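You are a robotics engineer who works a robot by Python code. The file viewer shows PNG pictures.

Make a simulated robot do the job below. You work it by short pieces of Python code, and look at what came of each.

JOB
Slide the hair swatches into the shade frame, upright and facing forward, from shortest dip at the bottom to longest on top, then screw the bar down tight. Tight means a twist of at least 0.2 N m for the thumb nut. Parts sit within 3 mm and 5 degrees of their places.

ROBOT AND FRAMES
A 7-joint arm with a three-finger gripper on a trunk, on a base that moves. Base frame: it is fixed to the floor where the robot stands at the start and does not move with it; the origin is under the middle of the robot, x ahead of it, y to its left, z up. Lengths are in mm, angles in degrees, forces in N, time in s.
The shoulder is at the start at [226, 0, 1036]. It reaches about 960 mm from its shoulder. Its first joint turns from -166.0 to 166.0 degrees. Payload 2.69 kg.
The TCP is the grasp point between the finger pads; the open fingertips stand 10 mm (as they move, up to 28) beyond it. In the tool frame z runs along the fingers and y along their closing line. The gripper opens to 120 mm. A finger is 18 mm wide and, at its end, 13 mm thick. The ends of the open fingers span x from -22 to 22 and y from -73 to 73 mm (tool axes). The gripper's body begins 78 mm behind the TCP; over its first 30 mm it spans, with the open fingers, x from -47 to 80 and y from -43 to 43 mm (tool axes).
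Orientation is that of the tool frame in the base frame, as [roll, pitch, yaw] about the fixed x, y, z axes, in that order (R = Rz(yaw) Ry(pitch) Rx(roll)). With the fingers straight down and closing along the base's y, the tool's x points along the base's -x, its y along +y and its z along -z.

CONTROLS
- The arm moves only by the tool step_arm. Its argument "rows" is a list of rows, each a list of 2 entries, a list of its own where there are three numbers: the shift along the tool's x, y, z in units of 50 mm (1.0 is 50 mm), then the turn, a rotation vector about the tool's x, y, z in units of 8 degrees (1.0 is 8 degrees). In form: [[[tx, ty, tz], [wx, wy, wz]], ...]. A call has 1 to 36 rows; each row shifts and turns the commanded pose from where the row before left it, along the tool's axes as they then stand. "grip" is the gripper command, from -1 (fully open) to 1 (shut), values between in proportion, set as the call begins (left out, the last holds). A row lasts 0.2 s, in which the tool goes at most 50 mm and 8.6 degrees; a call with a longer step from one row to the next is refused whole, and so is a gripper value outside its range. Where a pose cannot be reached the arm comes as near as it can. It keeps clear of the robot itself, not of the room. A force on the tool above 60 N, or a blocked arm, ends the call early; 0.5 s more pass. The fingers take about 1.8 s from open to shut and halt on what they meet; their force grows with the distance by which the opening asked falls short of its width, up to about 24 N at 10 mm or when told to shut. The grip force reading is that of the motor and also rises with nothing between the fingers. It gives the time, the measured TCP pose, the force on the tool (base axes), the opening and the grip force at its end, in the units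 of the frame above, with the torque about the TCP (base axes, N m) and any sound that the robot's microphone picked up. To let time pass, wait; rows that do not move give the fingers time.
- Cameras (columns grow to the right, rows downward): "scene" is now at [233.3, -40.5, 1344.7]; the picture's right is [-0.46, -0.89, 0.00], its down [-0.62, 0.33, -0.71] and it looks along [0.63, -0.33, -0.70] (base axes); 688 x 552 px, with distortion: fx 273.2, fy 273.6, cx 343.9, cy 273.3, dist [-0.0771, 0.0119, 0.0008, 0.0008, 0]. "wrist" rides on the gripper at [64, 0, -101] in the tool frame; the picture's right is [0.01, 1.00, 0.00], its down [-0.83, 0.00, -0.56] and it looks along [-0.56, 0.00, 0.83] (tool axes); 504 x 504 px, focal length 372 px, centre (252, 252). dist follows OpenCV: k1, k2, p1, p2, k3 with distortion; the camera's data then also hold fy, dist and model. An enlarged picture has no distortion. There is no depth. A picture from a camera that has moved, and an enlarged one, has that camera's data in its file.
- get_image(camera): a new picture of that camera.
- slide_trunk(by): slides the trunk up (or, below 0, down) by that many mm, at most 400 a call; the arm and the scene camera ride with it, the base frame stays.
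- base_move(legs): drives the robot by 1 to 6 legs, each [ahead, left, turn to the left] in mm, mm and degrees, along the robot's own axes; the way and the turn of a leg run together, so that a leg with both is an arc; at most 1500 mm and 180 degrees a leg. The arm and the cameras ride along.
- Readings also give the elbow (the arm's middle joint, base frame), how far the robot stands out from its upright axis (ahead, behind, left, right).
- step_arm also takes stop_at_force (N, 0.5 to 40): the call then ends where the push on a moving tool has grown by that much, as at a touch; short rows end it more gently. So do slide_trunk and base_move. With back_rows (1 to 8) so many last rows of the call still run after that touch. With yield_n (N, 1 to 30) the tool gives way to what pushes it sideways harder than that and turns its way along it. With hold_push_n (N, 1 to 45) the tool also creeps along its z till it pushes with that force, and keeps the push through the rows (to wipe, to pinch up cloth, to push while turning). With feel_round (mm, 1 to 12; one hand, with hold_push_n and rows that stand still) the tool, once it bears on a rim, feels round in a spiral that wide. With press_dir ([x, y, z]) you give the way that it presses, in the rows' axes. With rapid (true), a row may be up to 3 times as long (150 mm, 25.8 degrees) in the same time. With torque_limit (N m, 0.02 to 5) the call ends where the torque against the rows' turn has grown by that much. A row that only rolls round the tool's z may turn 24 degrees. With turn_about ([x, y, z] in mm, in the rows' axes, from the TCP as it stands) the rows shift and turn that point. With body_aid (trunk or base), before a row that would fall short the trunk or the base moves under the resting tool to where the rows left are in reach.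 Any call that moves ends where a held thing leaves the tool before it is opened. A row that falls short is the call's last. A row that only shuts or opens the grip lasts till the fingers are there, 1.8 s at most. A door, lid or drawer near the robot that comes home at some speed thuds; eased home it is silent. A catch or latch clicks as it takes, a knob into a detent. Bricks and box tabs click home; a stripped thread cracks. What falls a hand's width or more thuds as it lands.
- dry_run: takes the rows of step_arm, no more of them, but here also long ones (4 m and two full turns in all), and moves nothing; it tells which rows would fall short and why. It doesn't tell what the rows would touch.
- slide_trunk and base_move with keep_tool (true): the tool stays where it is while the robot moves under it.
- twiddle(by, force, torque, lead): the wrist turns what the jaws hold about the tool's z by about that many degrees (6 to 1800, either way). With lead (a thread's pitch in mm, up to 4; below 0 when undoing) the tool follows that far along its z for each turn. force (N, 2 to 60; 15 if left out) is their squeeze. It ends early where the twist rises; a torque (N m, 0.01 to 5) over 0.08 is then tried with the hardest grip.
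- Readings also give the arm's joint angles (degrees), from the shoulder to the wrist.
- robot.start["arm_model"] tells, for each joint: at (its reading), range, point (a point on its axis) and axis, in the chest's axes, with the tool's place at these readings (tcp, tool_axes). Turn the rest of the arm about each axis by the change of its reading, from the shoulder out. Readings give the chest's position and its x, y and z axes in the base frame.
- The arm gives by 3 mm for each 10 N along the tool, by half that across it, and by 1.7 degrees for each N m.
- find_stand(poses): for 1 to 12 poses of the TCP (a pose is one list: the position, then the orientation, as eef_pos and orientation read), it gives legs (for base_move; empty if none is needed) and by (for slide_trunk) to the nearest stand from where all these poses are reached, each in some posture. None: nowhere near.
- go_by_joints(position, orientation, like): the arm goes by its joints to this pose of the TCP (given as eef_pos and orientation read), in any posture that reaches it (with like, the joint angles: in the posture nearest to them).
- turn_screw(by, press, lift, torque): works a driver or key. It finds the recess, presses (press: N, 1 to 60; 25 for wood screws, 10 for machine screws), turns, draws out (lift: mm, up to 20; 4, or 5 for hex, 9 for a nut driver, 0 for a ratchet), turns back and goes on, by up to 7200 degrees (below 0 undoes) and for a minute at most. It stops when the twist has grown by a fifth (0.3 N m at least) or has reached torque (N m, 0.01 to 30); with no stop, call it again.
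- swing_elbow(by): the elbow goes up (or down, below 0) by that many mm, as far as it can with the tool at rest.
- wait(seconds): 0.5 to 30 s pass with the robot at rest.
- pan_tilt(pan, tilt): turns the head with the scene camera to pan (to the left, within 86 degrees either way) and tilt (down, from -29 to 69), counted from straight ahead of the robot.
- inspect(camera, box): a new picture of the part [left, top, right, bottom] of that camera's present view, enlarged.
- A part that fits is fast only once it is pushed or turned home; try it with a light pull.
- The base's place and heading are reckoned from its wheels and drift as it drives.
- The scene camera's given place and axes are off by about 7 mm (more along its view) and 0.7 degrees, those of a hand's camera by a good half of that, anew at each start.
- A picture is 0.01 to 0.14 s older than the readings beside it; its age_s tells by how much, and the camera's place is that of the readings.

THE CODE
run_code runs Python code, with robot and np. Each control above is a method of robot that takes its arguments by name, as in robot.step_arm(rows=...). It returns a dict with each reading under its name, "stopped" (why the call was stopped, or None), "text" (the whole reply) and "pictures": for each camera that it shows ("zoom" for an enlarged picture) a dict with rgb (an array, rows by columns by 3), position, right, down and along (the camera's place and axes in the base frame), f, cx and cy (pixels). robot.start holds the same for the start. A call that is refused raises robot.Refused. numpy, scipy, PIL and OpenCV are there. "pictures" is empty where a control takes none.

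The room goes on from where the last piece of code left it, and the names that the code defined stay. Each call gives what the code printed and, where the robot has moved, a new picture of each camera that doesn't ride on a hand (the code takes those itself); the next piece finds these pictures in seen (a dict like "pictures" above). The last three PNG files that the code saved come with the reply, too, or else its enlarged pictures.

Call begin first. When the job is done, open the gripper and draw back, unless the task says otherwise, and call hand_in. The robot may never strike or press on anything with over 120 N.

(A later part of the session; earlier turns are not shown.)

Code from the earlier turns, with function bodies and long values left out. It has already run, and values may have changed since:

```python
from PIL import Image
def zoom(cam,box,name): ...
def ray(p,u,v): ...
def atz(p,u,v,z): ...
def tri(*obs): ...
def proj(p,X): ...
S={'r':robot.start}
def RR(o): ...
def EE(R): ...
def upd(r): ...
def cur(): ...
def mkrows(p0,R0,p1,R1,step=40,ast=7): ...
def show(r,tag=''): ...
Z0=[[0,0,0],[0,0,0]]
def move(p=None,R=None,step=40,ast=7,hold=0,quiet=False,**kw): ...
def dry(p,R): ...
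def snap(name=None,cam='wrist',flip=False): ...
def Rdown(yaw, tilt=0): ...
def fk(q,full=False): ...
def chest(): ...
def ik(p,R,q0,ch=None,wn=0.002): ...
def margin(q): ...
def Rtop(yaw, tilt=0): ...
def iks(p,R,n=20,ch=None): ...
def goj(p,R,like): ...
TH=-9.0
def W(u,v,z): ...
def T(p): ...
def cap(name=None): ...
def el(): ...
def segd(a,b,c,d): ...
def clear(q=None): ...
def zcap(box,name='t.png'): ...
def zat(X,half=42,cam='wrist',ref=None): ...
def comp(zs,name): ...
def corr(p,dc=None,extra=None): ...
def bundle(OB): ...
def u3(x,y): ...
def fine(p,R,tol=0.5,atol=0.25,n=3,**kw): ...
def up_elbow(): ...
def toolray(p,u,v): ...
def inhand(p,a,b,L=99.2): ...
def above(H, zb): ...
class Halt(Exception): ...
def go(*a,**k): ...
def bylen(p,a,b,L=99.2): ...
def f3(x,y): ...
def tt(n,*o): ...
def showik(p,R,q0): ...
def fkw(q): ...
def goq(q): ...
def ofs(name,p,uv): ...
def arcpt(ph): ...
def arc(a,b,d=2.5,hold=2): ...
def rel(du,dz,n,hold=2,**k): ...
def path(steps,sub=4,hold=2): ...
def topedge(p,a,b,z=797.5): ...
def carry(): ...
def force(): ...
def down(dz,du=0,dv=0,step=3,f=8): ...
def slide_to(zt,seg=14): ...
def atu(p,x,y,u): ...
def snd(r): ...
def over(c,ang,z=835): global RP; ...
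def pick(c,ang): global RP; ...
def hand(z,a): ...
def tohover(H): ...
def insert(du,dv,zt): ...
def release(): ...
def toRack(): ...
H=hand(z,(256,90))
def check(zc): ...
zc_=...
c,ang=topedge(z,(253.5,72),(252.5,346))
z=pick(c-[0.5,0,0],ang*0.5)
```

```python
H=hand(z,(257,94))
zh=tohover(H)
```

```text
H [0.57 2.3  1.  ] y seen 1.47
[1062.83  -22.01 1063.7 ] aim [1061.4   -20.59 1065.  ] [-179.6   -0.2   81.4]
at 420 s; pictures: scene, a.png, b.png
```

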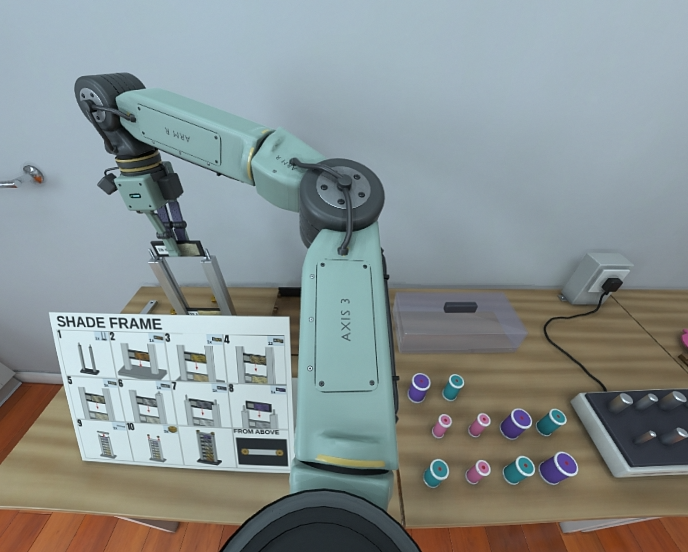

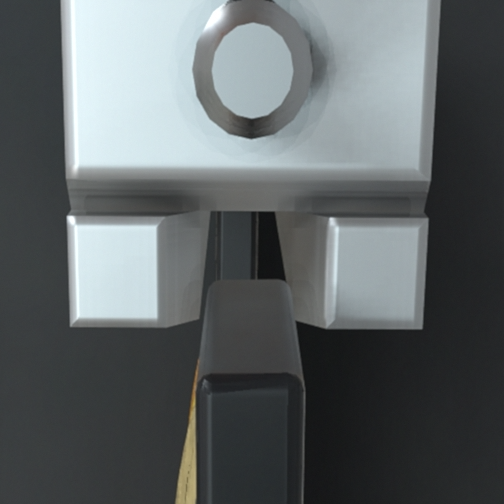

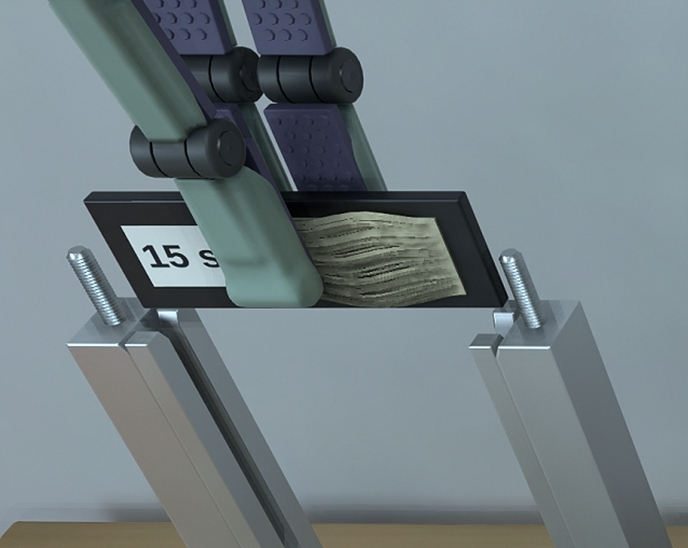

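```python
def nudge(du,dv):
    R=cur()[1]
    upd(robot.step_arm(rows=[[list(map(float,R.T@W(du,dv,0)/50)),[0,0,0]],Z0,Z0,Z0]));print(T(cur()[0]))
    z=zcap([215,10,305,100],'a.png');zoom('scene',[140,225,230,280],'b.png')
nudge(-0.3,2.7)
```

```text
[1061.73  -17.63 1062.8 ]
at 421 s; pictures: scene, a.png, b.png
```

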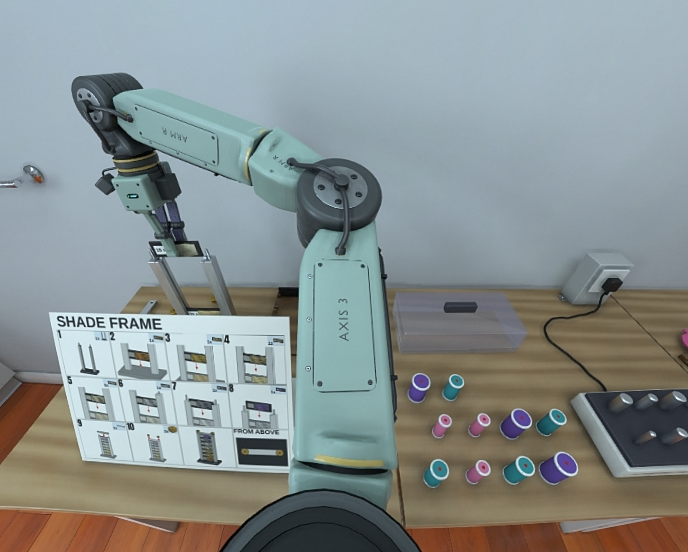

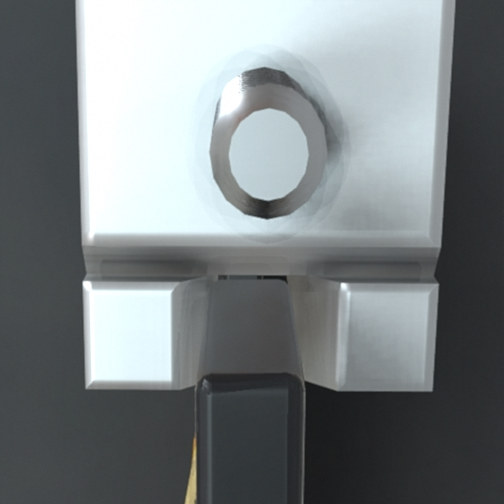

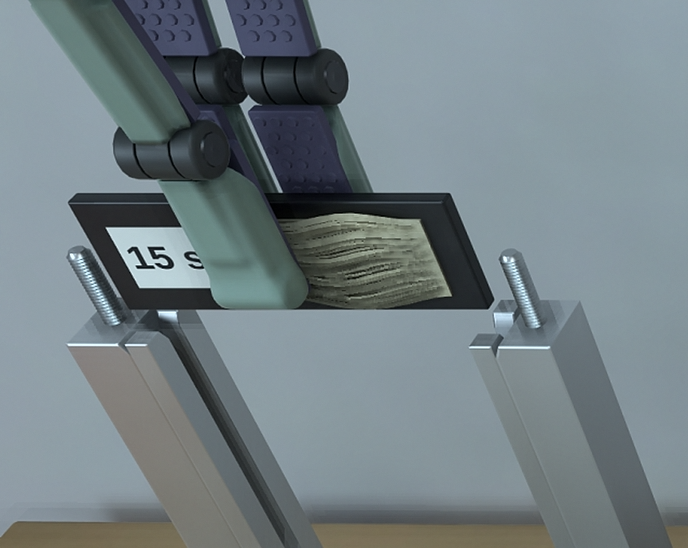

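```python
if insert(0.4,-0.9,959):
    release();zc_=check(870)
    toRack()
    z=over([1218.3,-203],-0.2);print(S['r']['stands out'])
```

```text
down T [1062.39  -19.85 1048.2 ] F [-3.07  0.22  1.5 ] M [-0.04  0.11 -0.17] 
  down T [1060.86  -19.79 1035.3 ] F [-1.19 -0.19 -0.1 ] M [ 0.02  0.   -0.1 ] 
  down T [1062.52  -18.82 1021.1 ] F [-0.21  0.68  0.7 ] M [ 0.03  0.01 -0.09] 
  down T [1062.41  -18.73 1005.5 ] F [ 0.24 -0.27 -0.4 ] M [ 0.02 -0.02 -0.11] 
  down T [1061.37  -19.2   993.2 ] F [ 3.26 -1.41  0.1 ] M [ 0.04 -0.05 -0.16] 
  down T [1062.45  -18.32  979.3 ] F [ 0.24 -0.27 -0.4 ] M [ 0.01 -0.05 -0.08] 
  down T [1061.66  -18.45  964.7 ] F [0.2  0.64 0.6 ] M [ 0.02 -0.04 -0.09] 
  down T [1060.54  -19.74  959.1 ] F [-1.25 -0.4   0.1 ] M [ 0.01 -0.03 -0.08] 
 t 435.9 pos [1044.4, -185.4, 959.1] ori [-179.6, -0.1, 81.6] F [-0.5, -0.4, 1.1] M [-0.01, -0.03, 0.0] w 21.3 gf 0.0 
[888.0, 306.0, 306.0, 306.0]
at 450 s; pictures: scene, b.png, a.png
```

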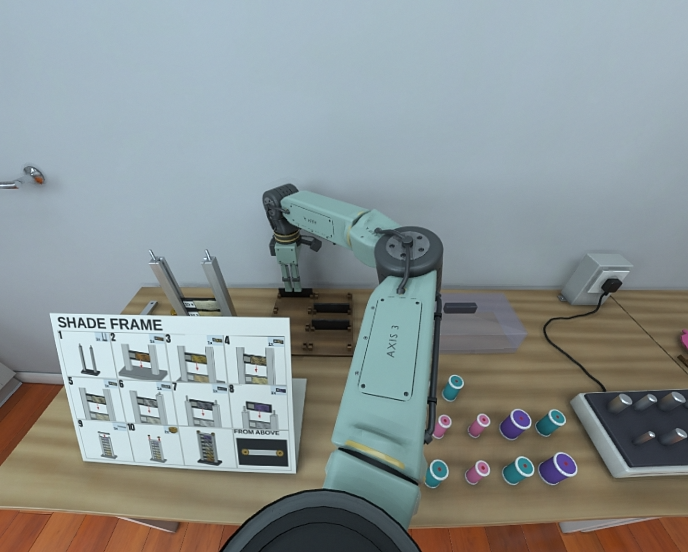

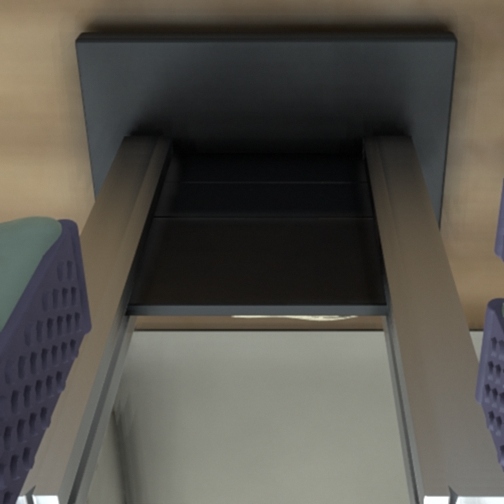

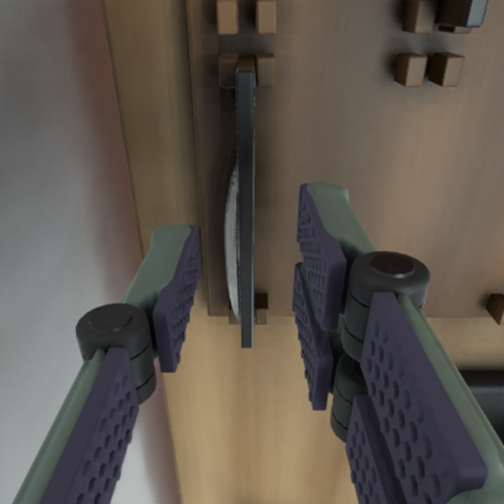

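```python
print(atu(corr(zc_),252,306,1066))
FY=TH-0.15;RI=Rtop(FY+90,0)
c,ang=topedge(z,(246,72),(247,347))
z=pick(c,ang)
```

```text
[1066.    -18.93  914.97]
edge centre [1221.77 -203.42  797.5 ] len 98.1 ang -0.21
 t 452.6 pos [1177.5, -392.6, 798.6] ori [-179.6, 0.1, -99.4] F [0.3, 0.1, 0.4] M [0.0, 0.0, 0.0] w 30.4 gf 0.0 
 t 453.8 pos [1177.6, -392.6, 798.7] ori [179.9, 0.1, -99.4] F [0.2, 0.0, 0.2] M [0.01, -0.04, 0.01] w 11.3 gf 23.7 
 t 456.4 pos [1178.9, -390.5, 850.2] ori [179.9, 0.0, -99.4] F [0.1, 0.4, -0.1] M [0.0, -0.03, -0.02] w 11.3 gf 23.7
at 456 s; pictures: scene, a.png
```

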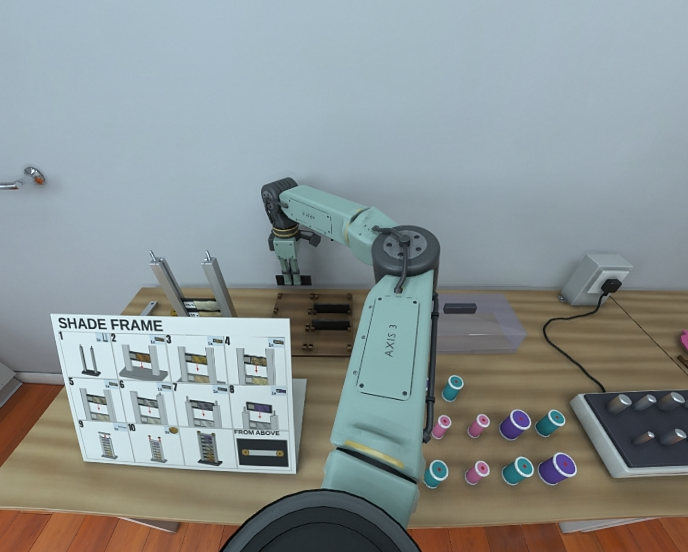

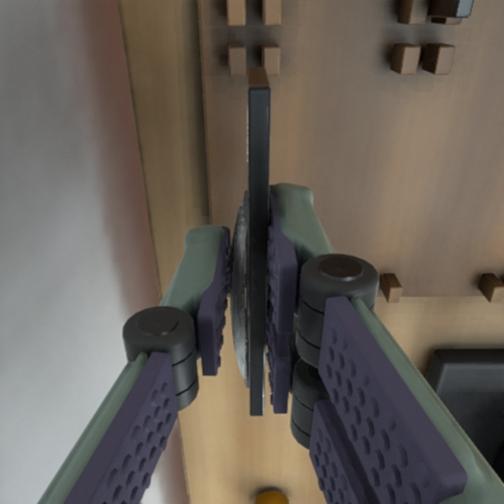

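```python
FC=np.array([1063.6,-19.2])
H=hand(z,(259,88))
zh=tohover(H)
```

```text
H [2.02 2.3  1.  ] y seen 4.21
[1060.41  -22.09 1064.2 ] aim [1061.29  -21.22 1065.  ] [179.8  -0.5  80.7]
at 473 s; pictures: scene, a.png, b.png
```

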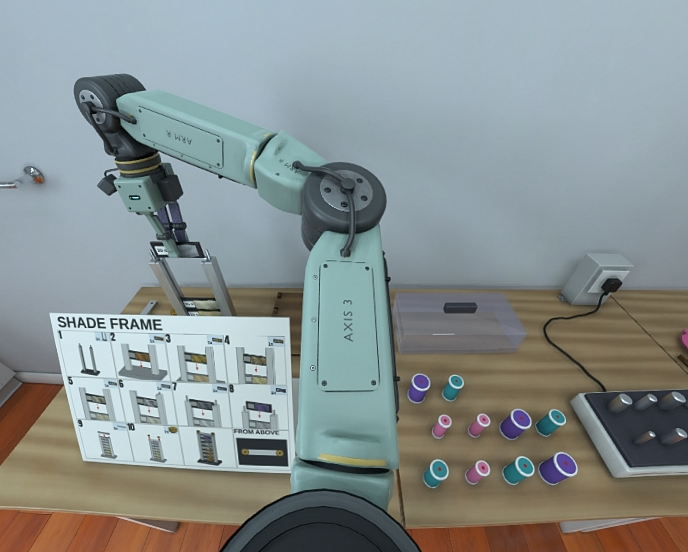

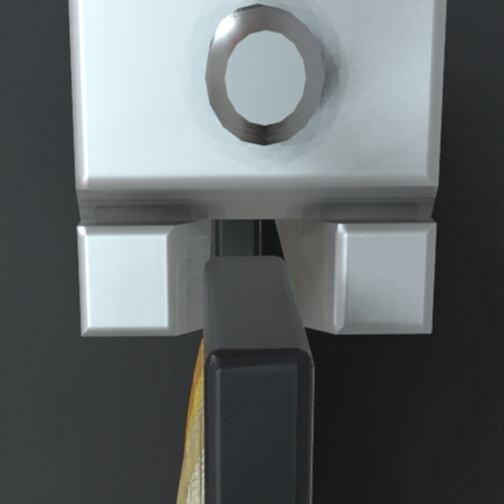

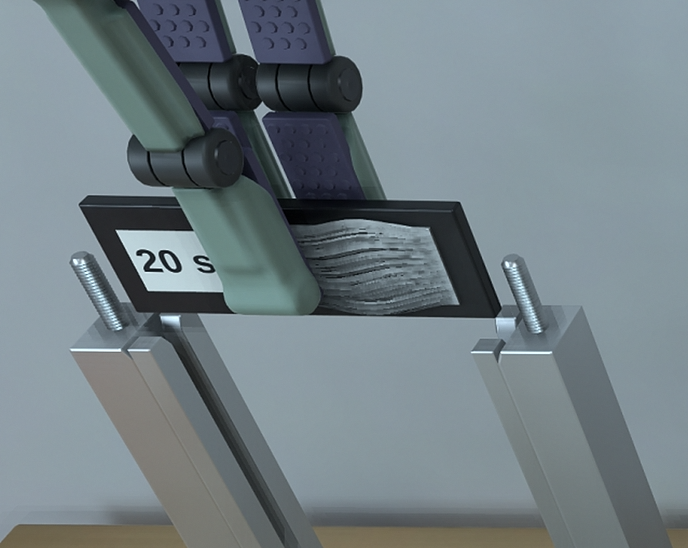

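```python
p0,R0=cur();FY=TH+0.05;RI=Rtop(FY+90,0)
go(p0+W(0.6,0.8,0),RI,hold=3);print(T(cur()[0]),EE(cur()[1]))
z=zcap([215,10,305,100],'a.png');_=zoom('scene',[140,225,230,280],'b.png')
```

```text
[1061.38  -20.52 1062.6 ] [179.9   0.   81.2]
at 474 s; pictures: scene, a.png, b.png
```

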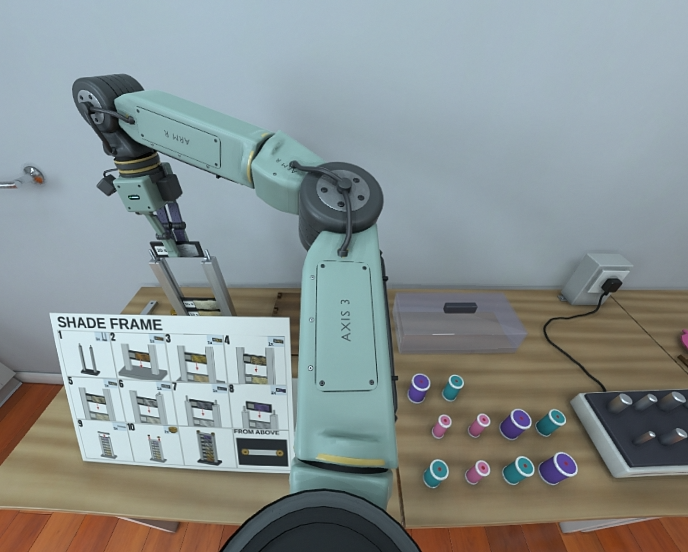

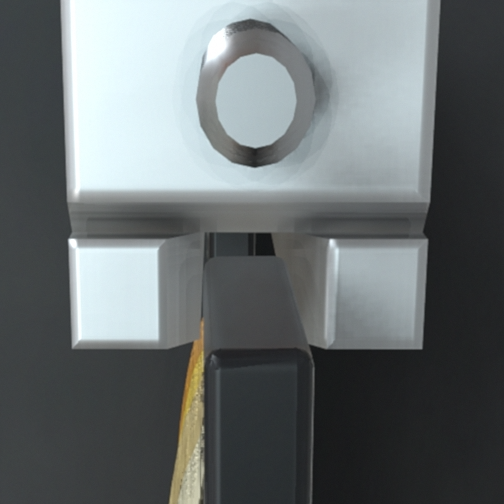

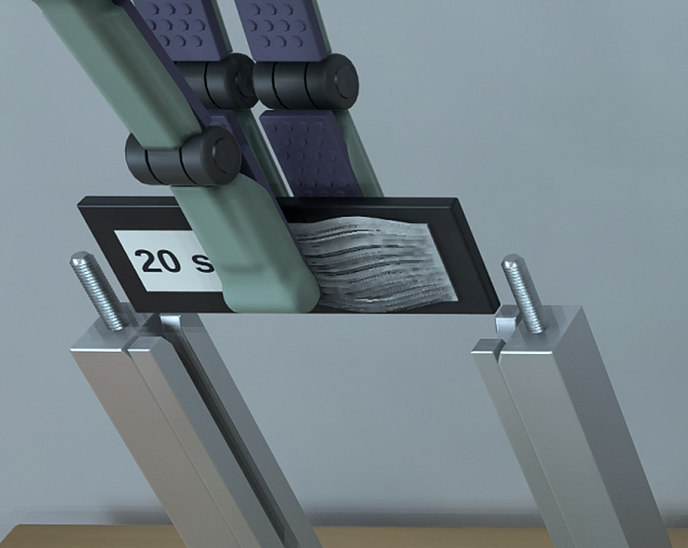

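```python
if insert(0,0,958):
    release();zc_=check(890)
    toRack()
    z=over([1100.5,-312],0.0)
```

```text
down T [1061.54  -20.29 1048.4 ] F [ 0.31 -0.66  0.5 ] M [-0.01 -0.04  0.  ] 
  down T [1060.12  -21.53 1034.7 ] F [1.32 0.01 0.5 ] M [-0.02 -0.   -0.04] 
  down T [1061.57  -20.49 1019.9 ] F [ 0.08  0.11 -0.1 ] M [ 0.03 -0.01  0.04] 
  down T [1061.61  -20.68 1006.1 ] F [-0.29  1.17 -0.8 ] M [ 0.   -0.02  0.  ] 
  down T [1061.78  -19.85  991.3 ] F [-0.64 -0.41 -0.7 ] M [ 0.02 -0.01 -0.02] 
  down T [1062.03  -20.82  978.8 ] F [-0.68 -0.82 -0.8 ] M [0.01 0.01 0.01] 
  down T [1061.68  -19.86  963.9 ] F [0.04 0.41 0.  ] M [-0.01 -0.02  0.01] 
  down T [1060.97  -20.48  958.1 ] F [1.04 0.47 0.  ] M [-0.    0.02  0.01] 
 t 488.7 pos [1044.7, -186.2, 958.1] ori [179.8, 0.0, 81.1] F [-0.5, -0.2, 0.4] M [0.04, 0.01, 0.04] w 21.2 gf 0.1
at 503 s; pictures: scene, b.png, a.png
```

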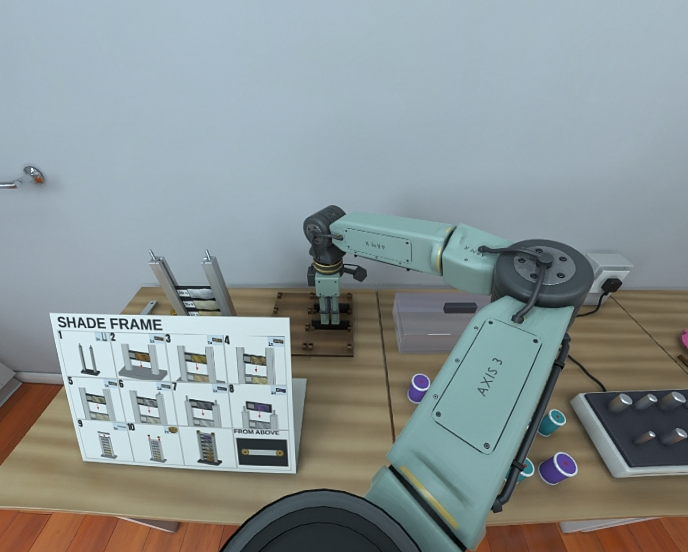

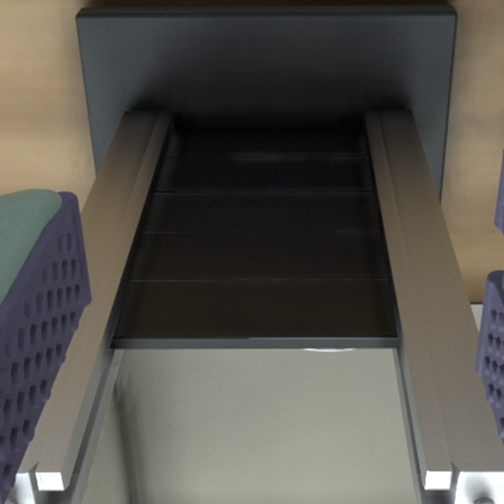

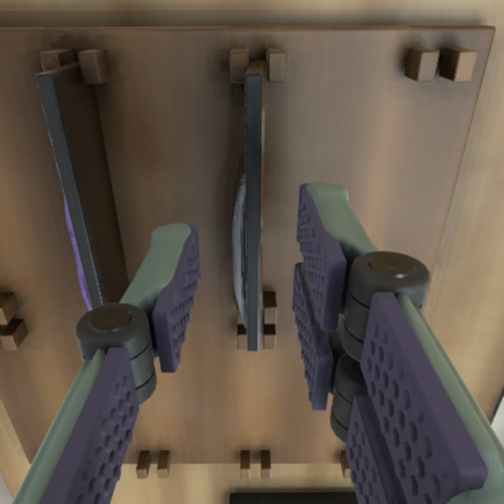

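```python
print(atu(corr(zc_),252,338,1066))
c,ang=topedge(z,(254,75),(253,350))
z=pick(c-[0.5,0,0],ang*0.5)
```

```text
[1066.    -19.83  950.21]
edge centre [1103.58 -313.04  797.5 ] len 99.2 ang -0.05
 t 505.4 pos [1043.6, -482.8, 799.6] ori [-179.8, 0.2, -98.9] F [0.5, 0.0, 0.3] M [-0.01, -0.01, 0.01] w 30.3 gf 0.0 
 t 506.6 pos [1043.4, -482.6, 799.6] ori [-179.8, 0.2, -99.0] F [-1.3, -0.2, 0.2] M [0.02, 0.04, -0.05] w 11.2 gf 23.8 
 t 509.1 pos [1044.2, -481.7, 851.4] ori [-179.8, 0.2, -98.9] F [0.7, 1.0, -0.7] M [0.0, -0.04, 0.0] w 11.2 gf 23.6
at 509 s; pictures: scene, a.png
```

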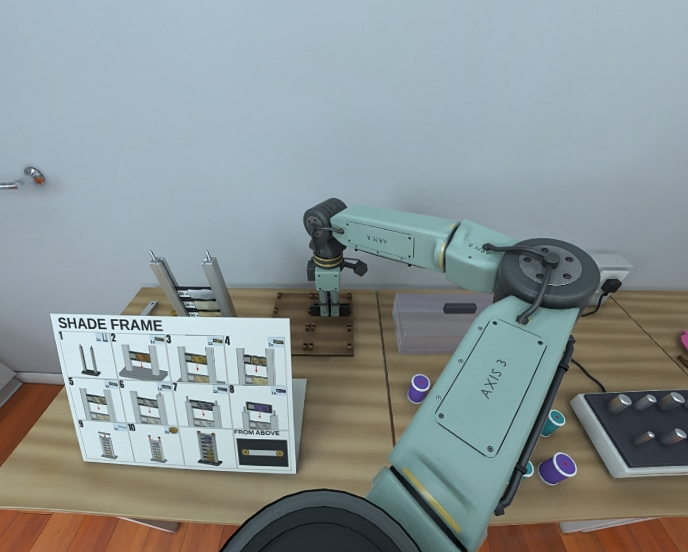

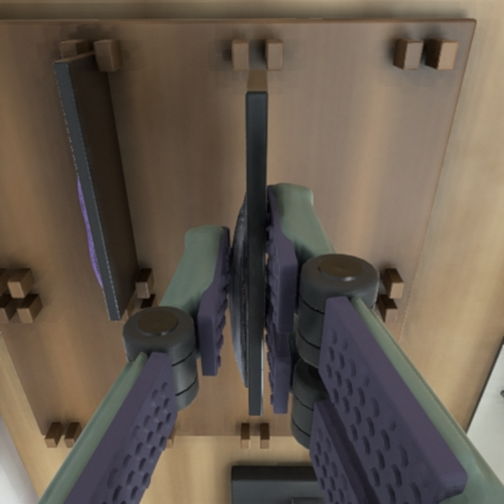

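```python
FC=np.array([1063.8,-20.4])
def hand2(y): return np.array([-0.25*(y-88),2.3,1.0])
H=hand2(92)
zh=tohover(H)
```

```text
[1062.54  -19.52 1064.  ] aim [1061.5  -19.4 1065. ] [179.8   0.1  81.3]
at 526 s; pictures: scene, a.png, b.png
```

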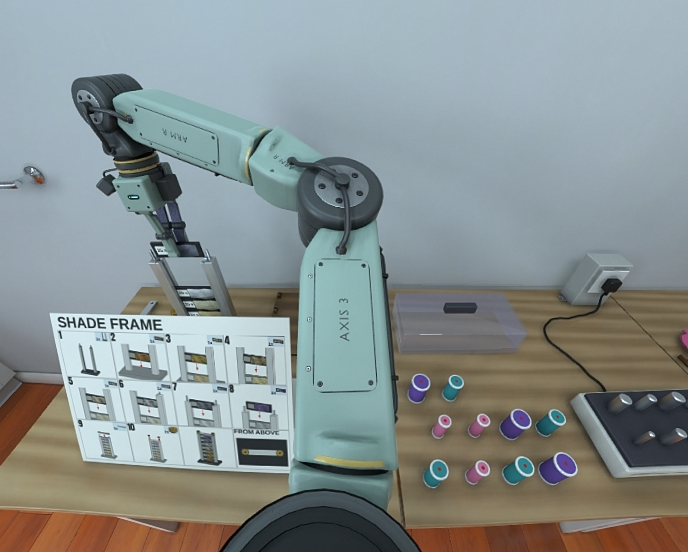

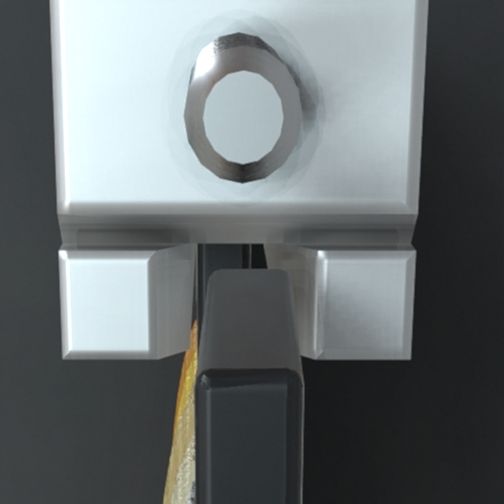

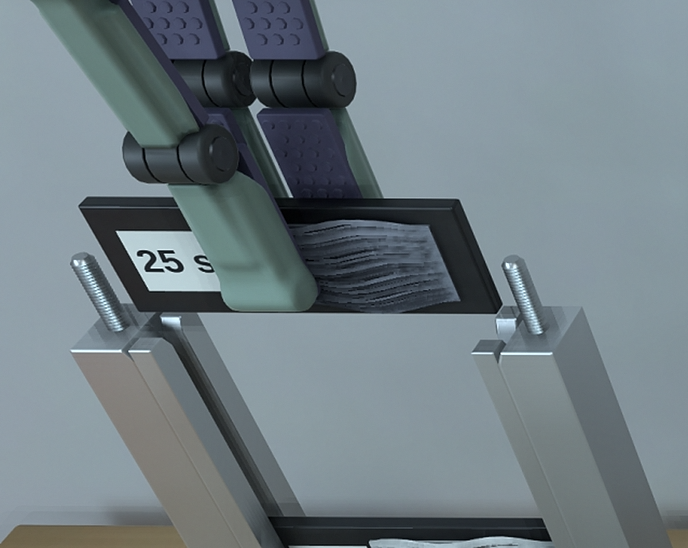

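```python
if insert(-0.8,0,992):
    down(10,step=1,f=3)
    release();zc_=check(910)
    toRack()
    z=over([1162.5,-313],0.0)
```

```text
down T [1060.74  -18.39 1048.7 ] F [-0.13 -3.67  0.3 ] M [-0.08  0.01 -0.03] 
  down T [1060.44  -19.05 1036.1 ] F [ 0.69 -0.5  -0.2 ] M [-0.    0.01 -0.01] 
  down T [1061.87  -18.51 1021.7 ] F [-0.61  0.   -0.6 ] M [0.01 0.   0.01] 
  down T [1061.09  -19.96 1007.4 ] F [-0.54  0.22 -0.4 ] M [0.03 0.05 0.  ] 
  down T [1060.75  -19.1   993.  ] F [-0.32  0.76 -0.8 ] M [ 0.   -0.03  0.03] 
  down T [1060.92  -18.26  986.1 ] F [ 0.03 -0.2   0.8 ] M [-0.04  0.01  0.02] stopped in row 11: the force on the tool changed by as much as was asked; the commanded pose now lies on the row's line, as far along as the tool got
 t 539.0 pos [1045.0, -184.0, 986.1] ori [179.8, 0.1, 81.2] F [-0.5, 0.0, 0.2] M [0.0, 0.0, -0.01] w 21.0 gf 0.0
at 552 s; pictures: scene, b.png, a.png
```

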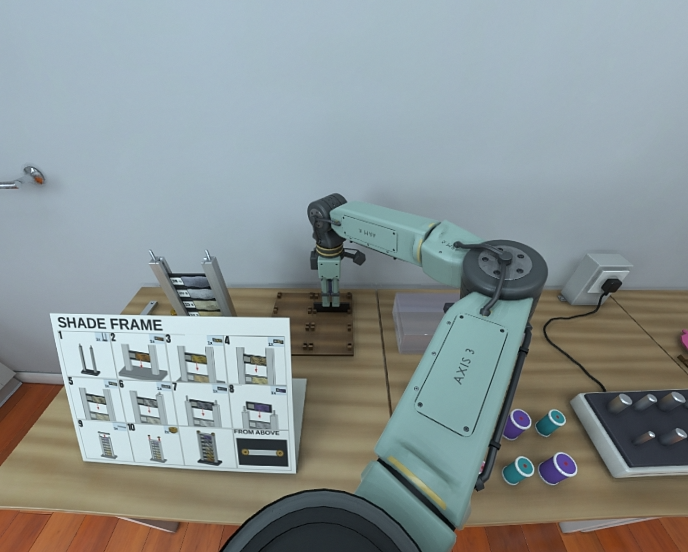

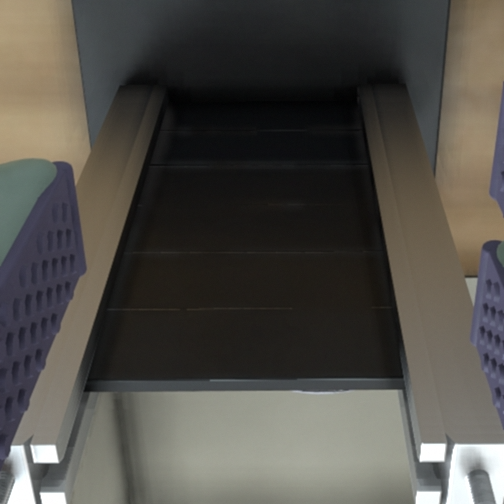

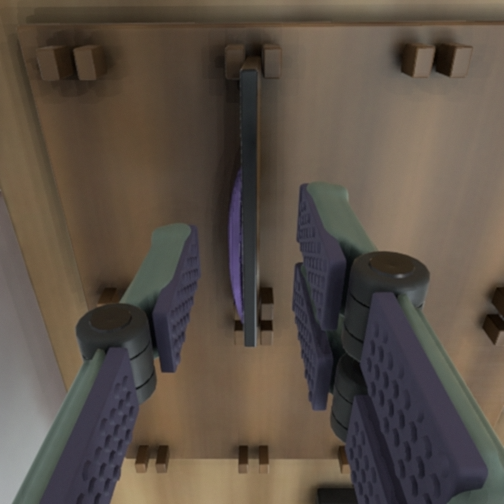

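```python
c,ang=topedge(z,(249.5,70),(250.5,346))
z=pick(c-[0.8,0,0],ang*0.5)
```

```text
edge centre [1164.97 -313.33  797.5 ] len 99.4 ang 0.35
 t 554.2 pos [1103.1, -492.2, 799.0] ori [-179.9, -0.1, -98.5] F [0.7, 0.1, 0.0] M [-0.03, -0.02, 0.02] w 30.6 gf 0.1 
 t 555.4 pos [1103.1, -492.2, 798.9] ori [-179.9, -0.1, -98.5] F [-0.2, -0.1, 0.0] M [0.0, 0.04, -0.04] w 11.3 gf 23.7 
 t 557.9 pos [1102.7, -492.8, 851.0] ori [-179.9, -0.1, -98.5] F [0.2, 0.7, -0.5] M [-0.02, 0.02, -0.05] w 11.3 gf 23.3
at 558 s; pictures: scene, a.png
```

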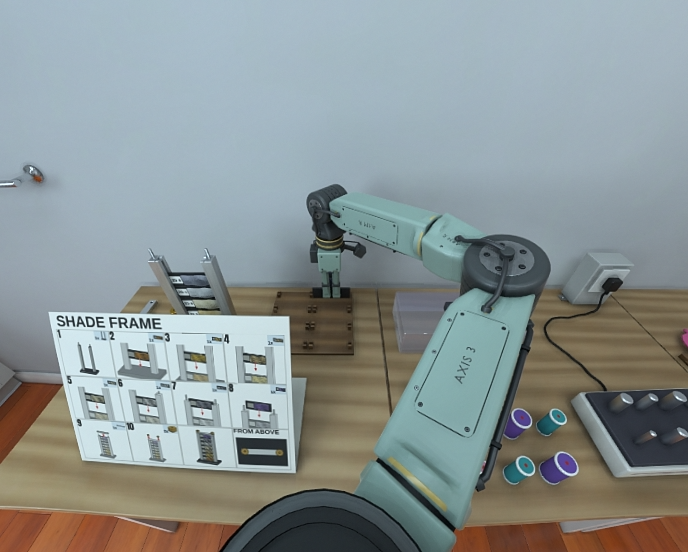

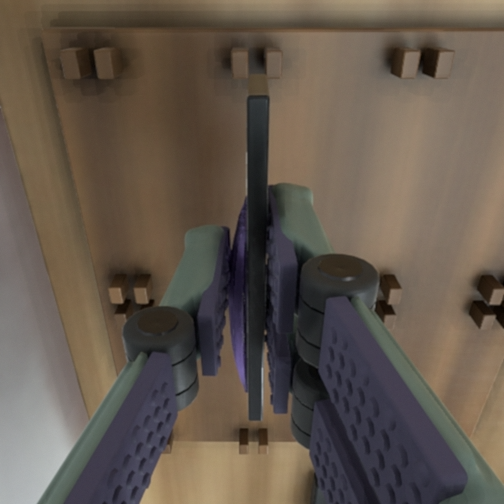

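```python
H=hand2(97)
zh=tohover(H)
```

```text
[1059.98  -16.79 1065.7 ] aim [1061.5   -18.15 1065.  ] [179.8  -0.1  81.4]
at 574 s; pictures: scene, a.png, b.png
```

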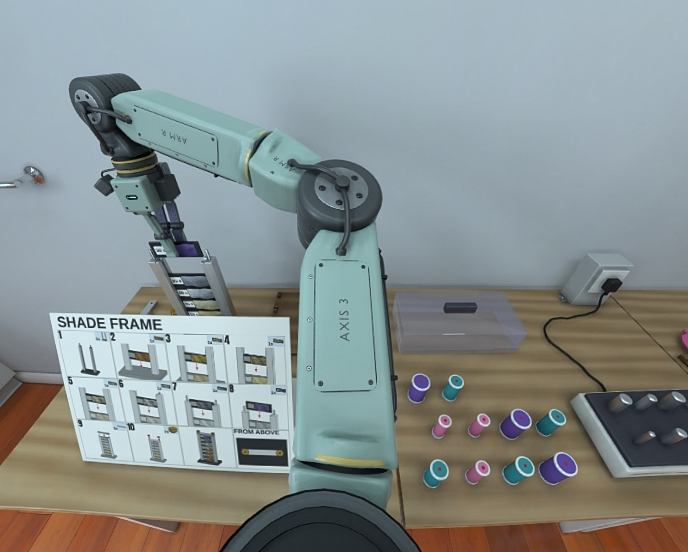

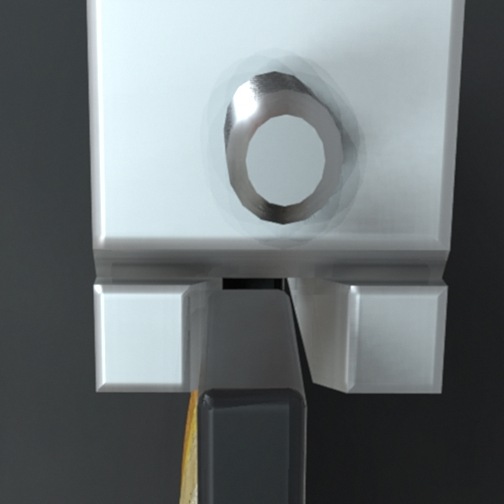

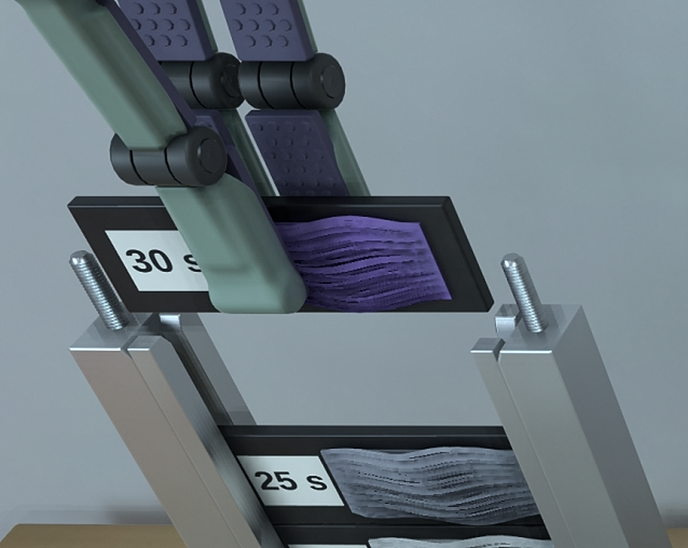

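```python
if insert(1.2,-1.0,1028):
    down(11,step=1,f=3)
    release();zc_=check(930)
    _=zoom('scene',[135,235,245,325],'a.png')
```

```text
down T [1061.17  -17.92 1049.2 ] F [-0.53  0.12 -0.3 ] M [-0.    0.01 -0.04] 
  down T [1061.48  -17.97 1033.3 ] F [ 0.84 -0.17 -1.  ] M [-0.01 -0.01 -0.02] 
  down T [1061.98  -18.6  1029.9 ] F [0.05 0.31 0.1 ] M [-0.04  0.01  0.  ] 
  down T [1062.04  -17.68 1028.  ] F [-0.48 -0.18  0.  ] M [ 0.03  0.02 -0.08] 
  down T [1062.09  -17.97 1020.1 ] F [0.13 0.43 1.4 ] M [ 0.07 -0.03 -0.02] stopped in row 10: the force on the tool changed by as much as was asked; the commanded pose now lies on the row's line, as far along as the tool got
 t 584.7 pos [1046.2, -183.9, 1020.1] ori [179.8, 0.1, 81.2] F [0.6, -0.1, -0.2] M [-0.01, 0.02, 0.01] w 21.1 gf 0.1
at 590 s; pictures: scene, b.png, a.png
```

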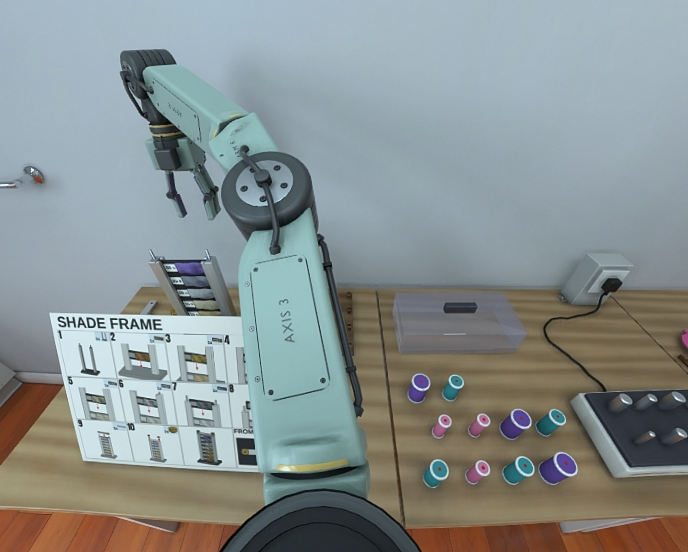

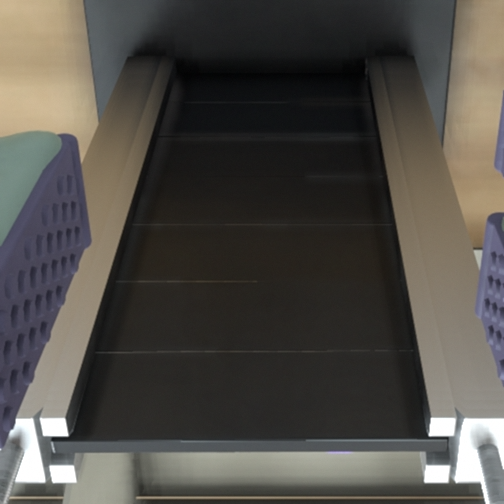

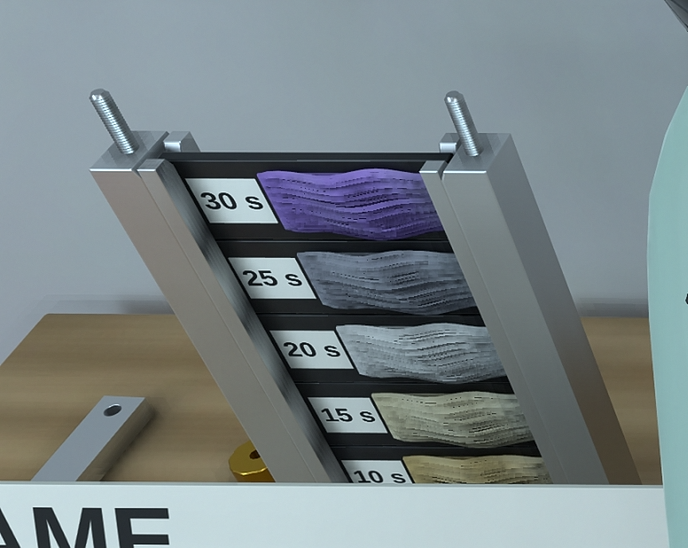

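```python
go(W(1090,-290,1190),Rtop(TH,30),hold=1);el()
r=upd(robot.base_move(legs=[[-450,0,0]]));show(r)
go(*fkw([50,110,-50,80,-75,70,50]),hold=1);el()
for q in [[30,98,-40,60,-65,50,38],[12,93,-15,55,-45,40,25],[0,93,0,55,0,35,0],[-12,93,15,55,45,40,-25],[-30,98,40,60,65,50,-38],[-50,110,50,80,75,70,-50]]:
    try: goq(q)
    except robot.Refused as e:
        print(q,'refused',e);break
el()
```

```text
q [52.6, 117.3, -53.3, 100.8, -80.1, 101.4, 57.0] elbow [ 817.05 -567.57 1214.6 ]
 t 594.7 pos [573.0, -382.2, 1189.5] ori [179.8, -30.0, -9.1] F [-0.7, 0.3, 0.1] M [-0.02, -0.04, 0.0] w 60.4 gf 0.0 
q [45.4, 105.1, -43.8, 79.9, -82.9, 76.1, 50.8] elbow [ 403.11 -560.95 1151.  ]
 t 598.0 pos [788.8, -348.3, 1387.6] ori [-83.3, -21.4, -43.4] F [-0.2, 1.2, 1.4] M [-0.03, 0.05, 0.0] w 60.4 gf 0.1 
[30.0, 98.2, -39.9, 59.8, -65.0, 50.1, 38.1]
 t 599.3 pos [721.4, -342.6, 1535.3] ori [-41.6, -7.1, -31.9] F [0.4, 0.4, 0.4] M [0.02, -0.02, -0.01] w 60.4 gf 0.0 
[12.2, 92.7, -15.3, 55.9, -45.1, 39.4, 25.4]
 t 601.0 pos [650.3, -442.1, 1606.2] ori [0.0, -2.9, -9.4] F [-0.5, -0.2, -0.2] M [0.0, 0.03, -0.01] w 60.4 gf 0.1 
[-0.4, 93.0, 0.3, 55.2, -0.3, 34.7, -0.2]
 t 602.6 pos [686.8, -563.2, 1533.4] ori [41.4, -7.4, 12.9] F [0.7, 0.8, -0.2] M [0.02, 0.01, -0.01] w 60.4 gf 0.0 
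[-12.6, 92.7, 16.1, 55.3, 42.9, 39.9, -23.8]
 t 604.0 pos [750.4, -580.7, 1387.5] ori [83.1, -21.5, 24.6] F [0.5, 0.5, -0.1] M [-0.03, 0.04, -0.01] w 60.4 gf 0.1 
[-30.5, 98.4, 41.1, 60.1, 63.6, 49.2, -37.7]
 t 605.4 pos [677.0, -509.4, 1304.5] ori [127.0, -36.3, 15.9] F [0.0, 0.2, 0.5] M [0.01, -0.02, -0.04] w 60.4 gf 0.1 
[-50.9, 110.5, 51.0, 80.6, 74.0, 68.8, -50.0]
q [-50.9, 110.5, 51.0, 80.6, 74.0, 68.8, -50.0] elbow [ 375.86  -96.09 1180.9 ]
at 605 s; pictures: scene
```

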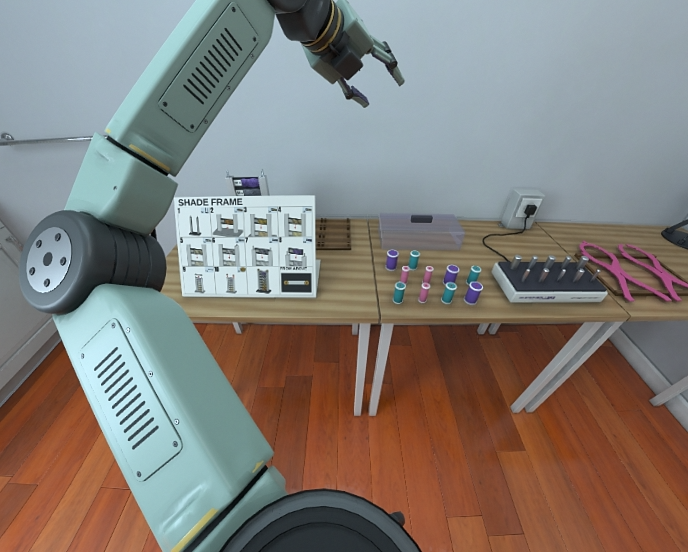

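```python
go(W(640,-335,1190),Rtop(TH,30),hold=1);el()
r=upd(robot.pan_tilt(pan=45,tilt=45))
print(S['r']['robot x, y, heading'])
```

```text
q [-58.9, 116.6, 53.6, 99.2, 79.1, 98.8, -50.3] elbow [ 332.84  -80.83 1214.1 ]
[-128.5, -315.0, -9.3]
at 609 s; pictures: scene
```

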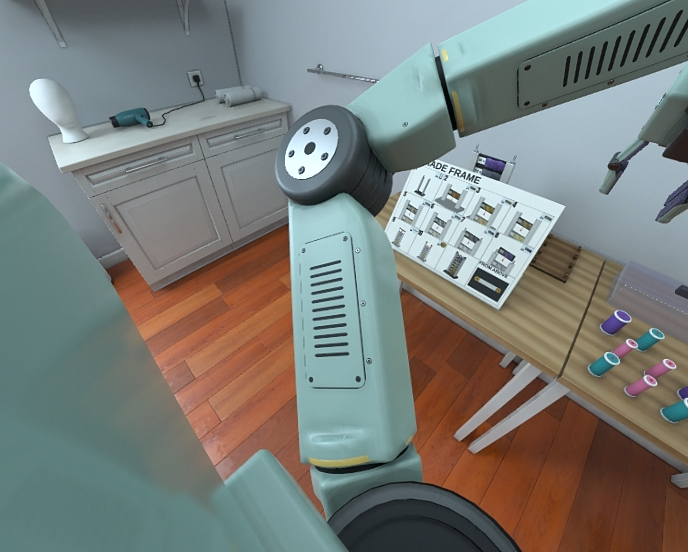

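```python
print('cabinet foot',T(atz(seen['scene'],155,290,0)),T(atz(seen['scene'],285,225,0)))
upd(robot.pan_tilt(pan=-15,tilt=38))
b=S['r']['robot x, y, heading'];bt=T(np.r_[b[:2],0]);print(bt,b)
r=upd(robot.base_move(legs=[[0,float(235-bt[1]),0],[float(360-bt[0]),0,0]]));show(r);print(T(np.r_[r['robot x, y, heading'][:2],0]),r['robot x, y, heading'],T(cur()[0]))
p=snap('a.png')
```

```text
cabinet foot [  82.13 1473.49    0.  ] [1158.66 1433.4     0.  ]
[ -77.64 -331.22    0.  ] [-128.5, -315.0, -9.3]
 t 618.1 pos [1102.3, 51.0, 1191.4] ori [179.6, -29.9, -9.5] F [-0.1, -0.9, 0.4] M [-0.01, 0.02, 0.01] w 60.4 gf 0.0 
[361.7  229.81   0.  ] [393.2, 170.4, -9.5] [1080.75  222.81 1191.4 ]
at 618 s; pictures: scene, a.png
```

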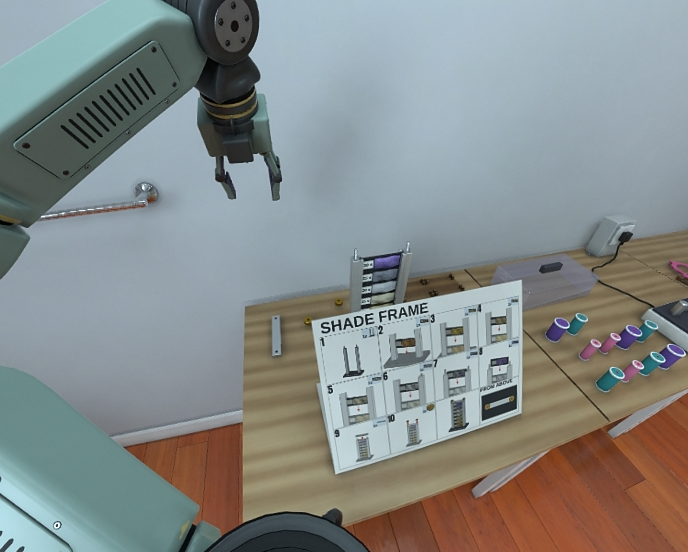

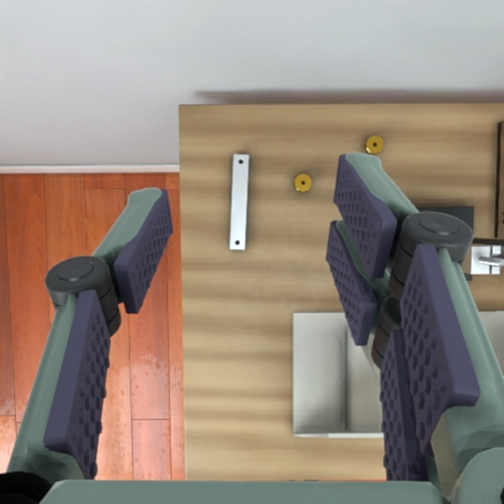

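```python
for n,uv in dict(h0=(241,161),h1=(237,242),n1=(303,182),n2=(374,144),edge=(400,103),bs=(293,313)).items(): print(n,T(atz(corr(p),*uv,760)))
go(W(1110,40,1110),Rtop(TH,5),grip=-1)
go(W(1110,-19,1100),Rtop(TH,0),hold=3);el()
p=cap();A1=zat(W(1064,40,1036),60,ref=p);A2=zat(W(1064,-77,1036),60,ref=p);comp([A1,A2],'a.png')
go(W(1064,-70,1100),Rtop(TH-90,0),hold=3);el()
p=cap();D1=zat(W(1064,40,1036),60,ref=p);D2=zat(W(1064,-77,1036),60,ref=p);comp([D1,D2],'b.png')
```

```text
h0 [1181.4   236.15  760.  ]
h1 [1062.78  243.18  760.  ]
n1 [1150.35  145.27  760.  ]
n2 [1204.59   41.63  760.  ]
edge [1262.79    4.79  760.  ]
bs [955.17 159.89 760.  ]
q [-10.8, 117.6, 81.4, 62.9, 68.3, 109.2, -58.6] elbow [ 906.35  250.67 1205.7 ]
q [-6.4, 112.5, 72.5, 68.8, 73.8, 113.2, 20.3] elbow [ 919.53  226.23 1183.1 ]
at 624 s; pictures: scene, a.png, b.png
```

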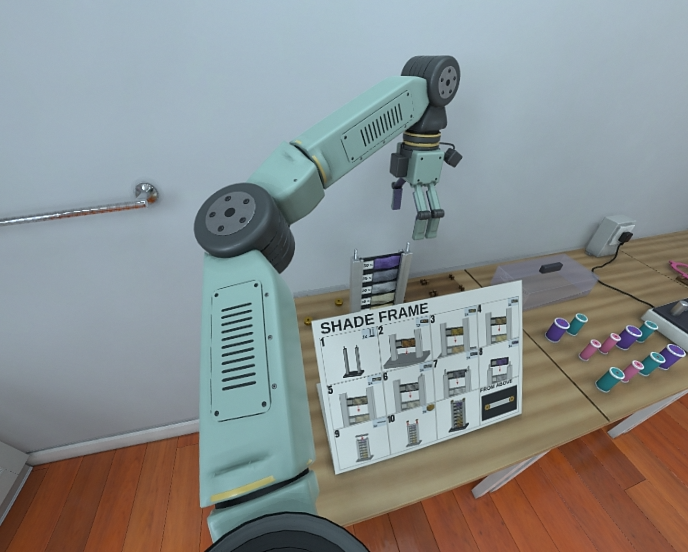

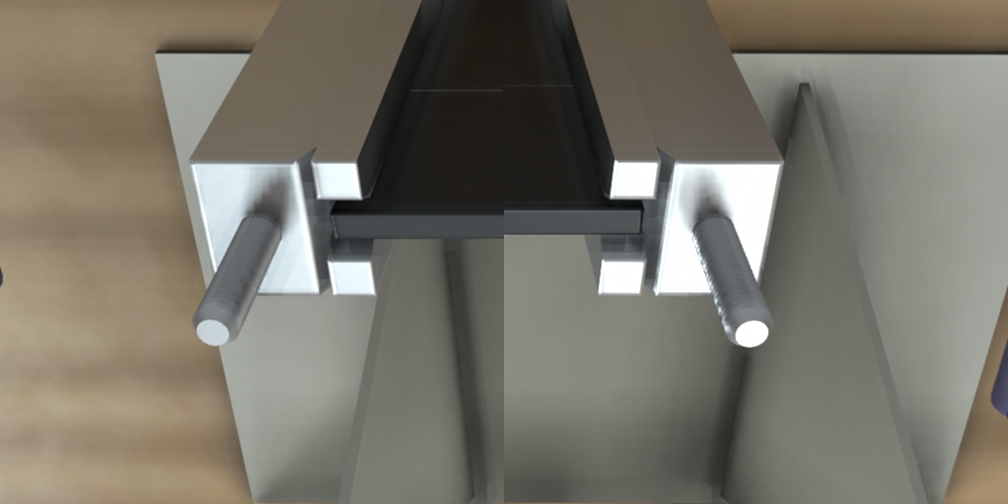

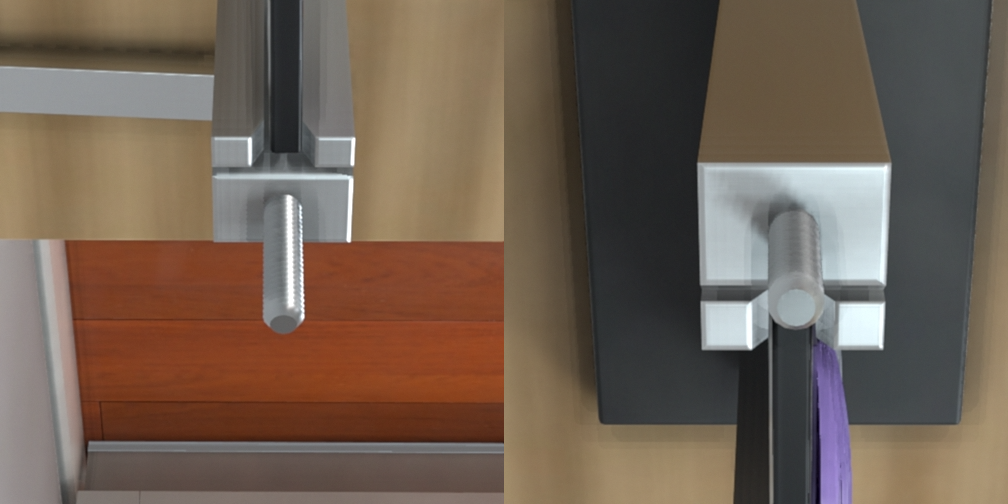

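```python
SLp=tt('sL',(A1,213,332),(D1,284,323));SRp=tt('sR',(A2,247,333),(D2,292,307))
tt('Lob',(A1,191,161),(D1,214,242));tt('Rob',(A2,280,161),(D2,193,162))
for n,pp,uv in [('sL',D1,(284,323)),('sR',D2,(292,307)),('sL',A1,(213,332)),('sR',A2,(247,333))]: print(n,T(atz(corr(pp),*uv,1046.6)))
OBS={'board':(W(915,157,1024),W(915,-262,1024)),'postR':(W(1058,-74,760),W(1058,-74,1050)),'postL':(W(1058,36,760),W(1058,36,1050))}
go(W(1100,60,1105),Rtop(TH-30,0))
go(W(1125,238,1090),Rtop(TH-3,0),grip=0.2)
go(W(1135,238,900),Rtop(TH-3,0),hold=3);el();print(clear())
p=cap('a.png');Bz=zcap([190,20,314,280],'b.png')
```

```text
sL [1059.67   42.94 1046.32] [0.38, 0.38]
sR [1059.63  -74.32 1045.63] [0.61, 0.61]
Lob [1070.63   50.4  1023.2 ] [0.33, 0.33]
Rob [1070.6   -82.35 1021.93] [0.69, 0.69]
sL [1059.88   42.14 1046.6 ]
sR [1060.07  -75.17 1046.6 ]
sL [1059.48   43.13 1046.6 ]
sR [1059.8   -73.63 1046.6 ]
q [-48.4, 99.5, 84.3, 91.3, 80.5, 95.6, -41.0] elbow [ 852.07  463.6  1094.3 ]
{'board': (224, 233), 'postR': (334, 324), 'postL': (234, 218)}
at 630 s; pictures: scene, a.png, b.png
```

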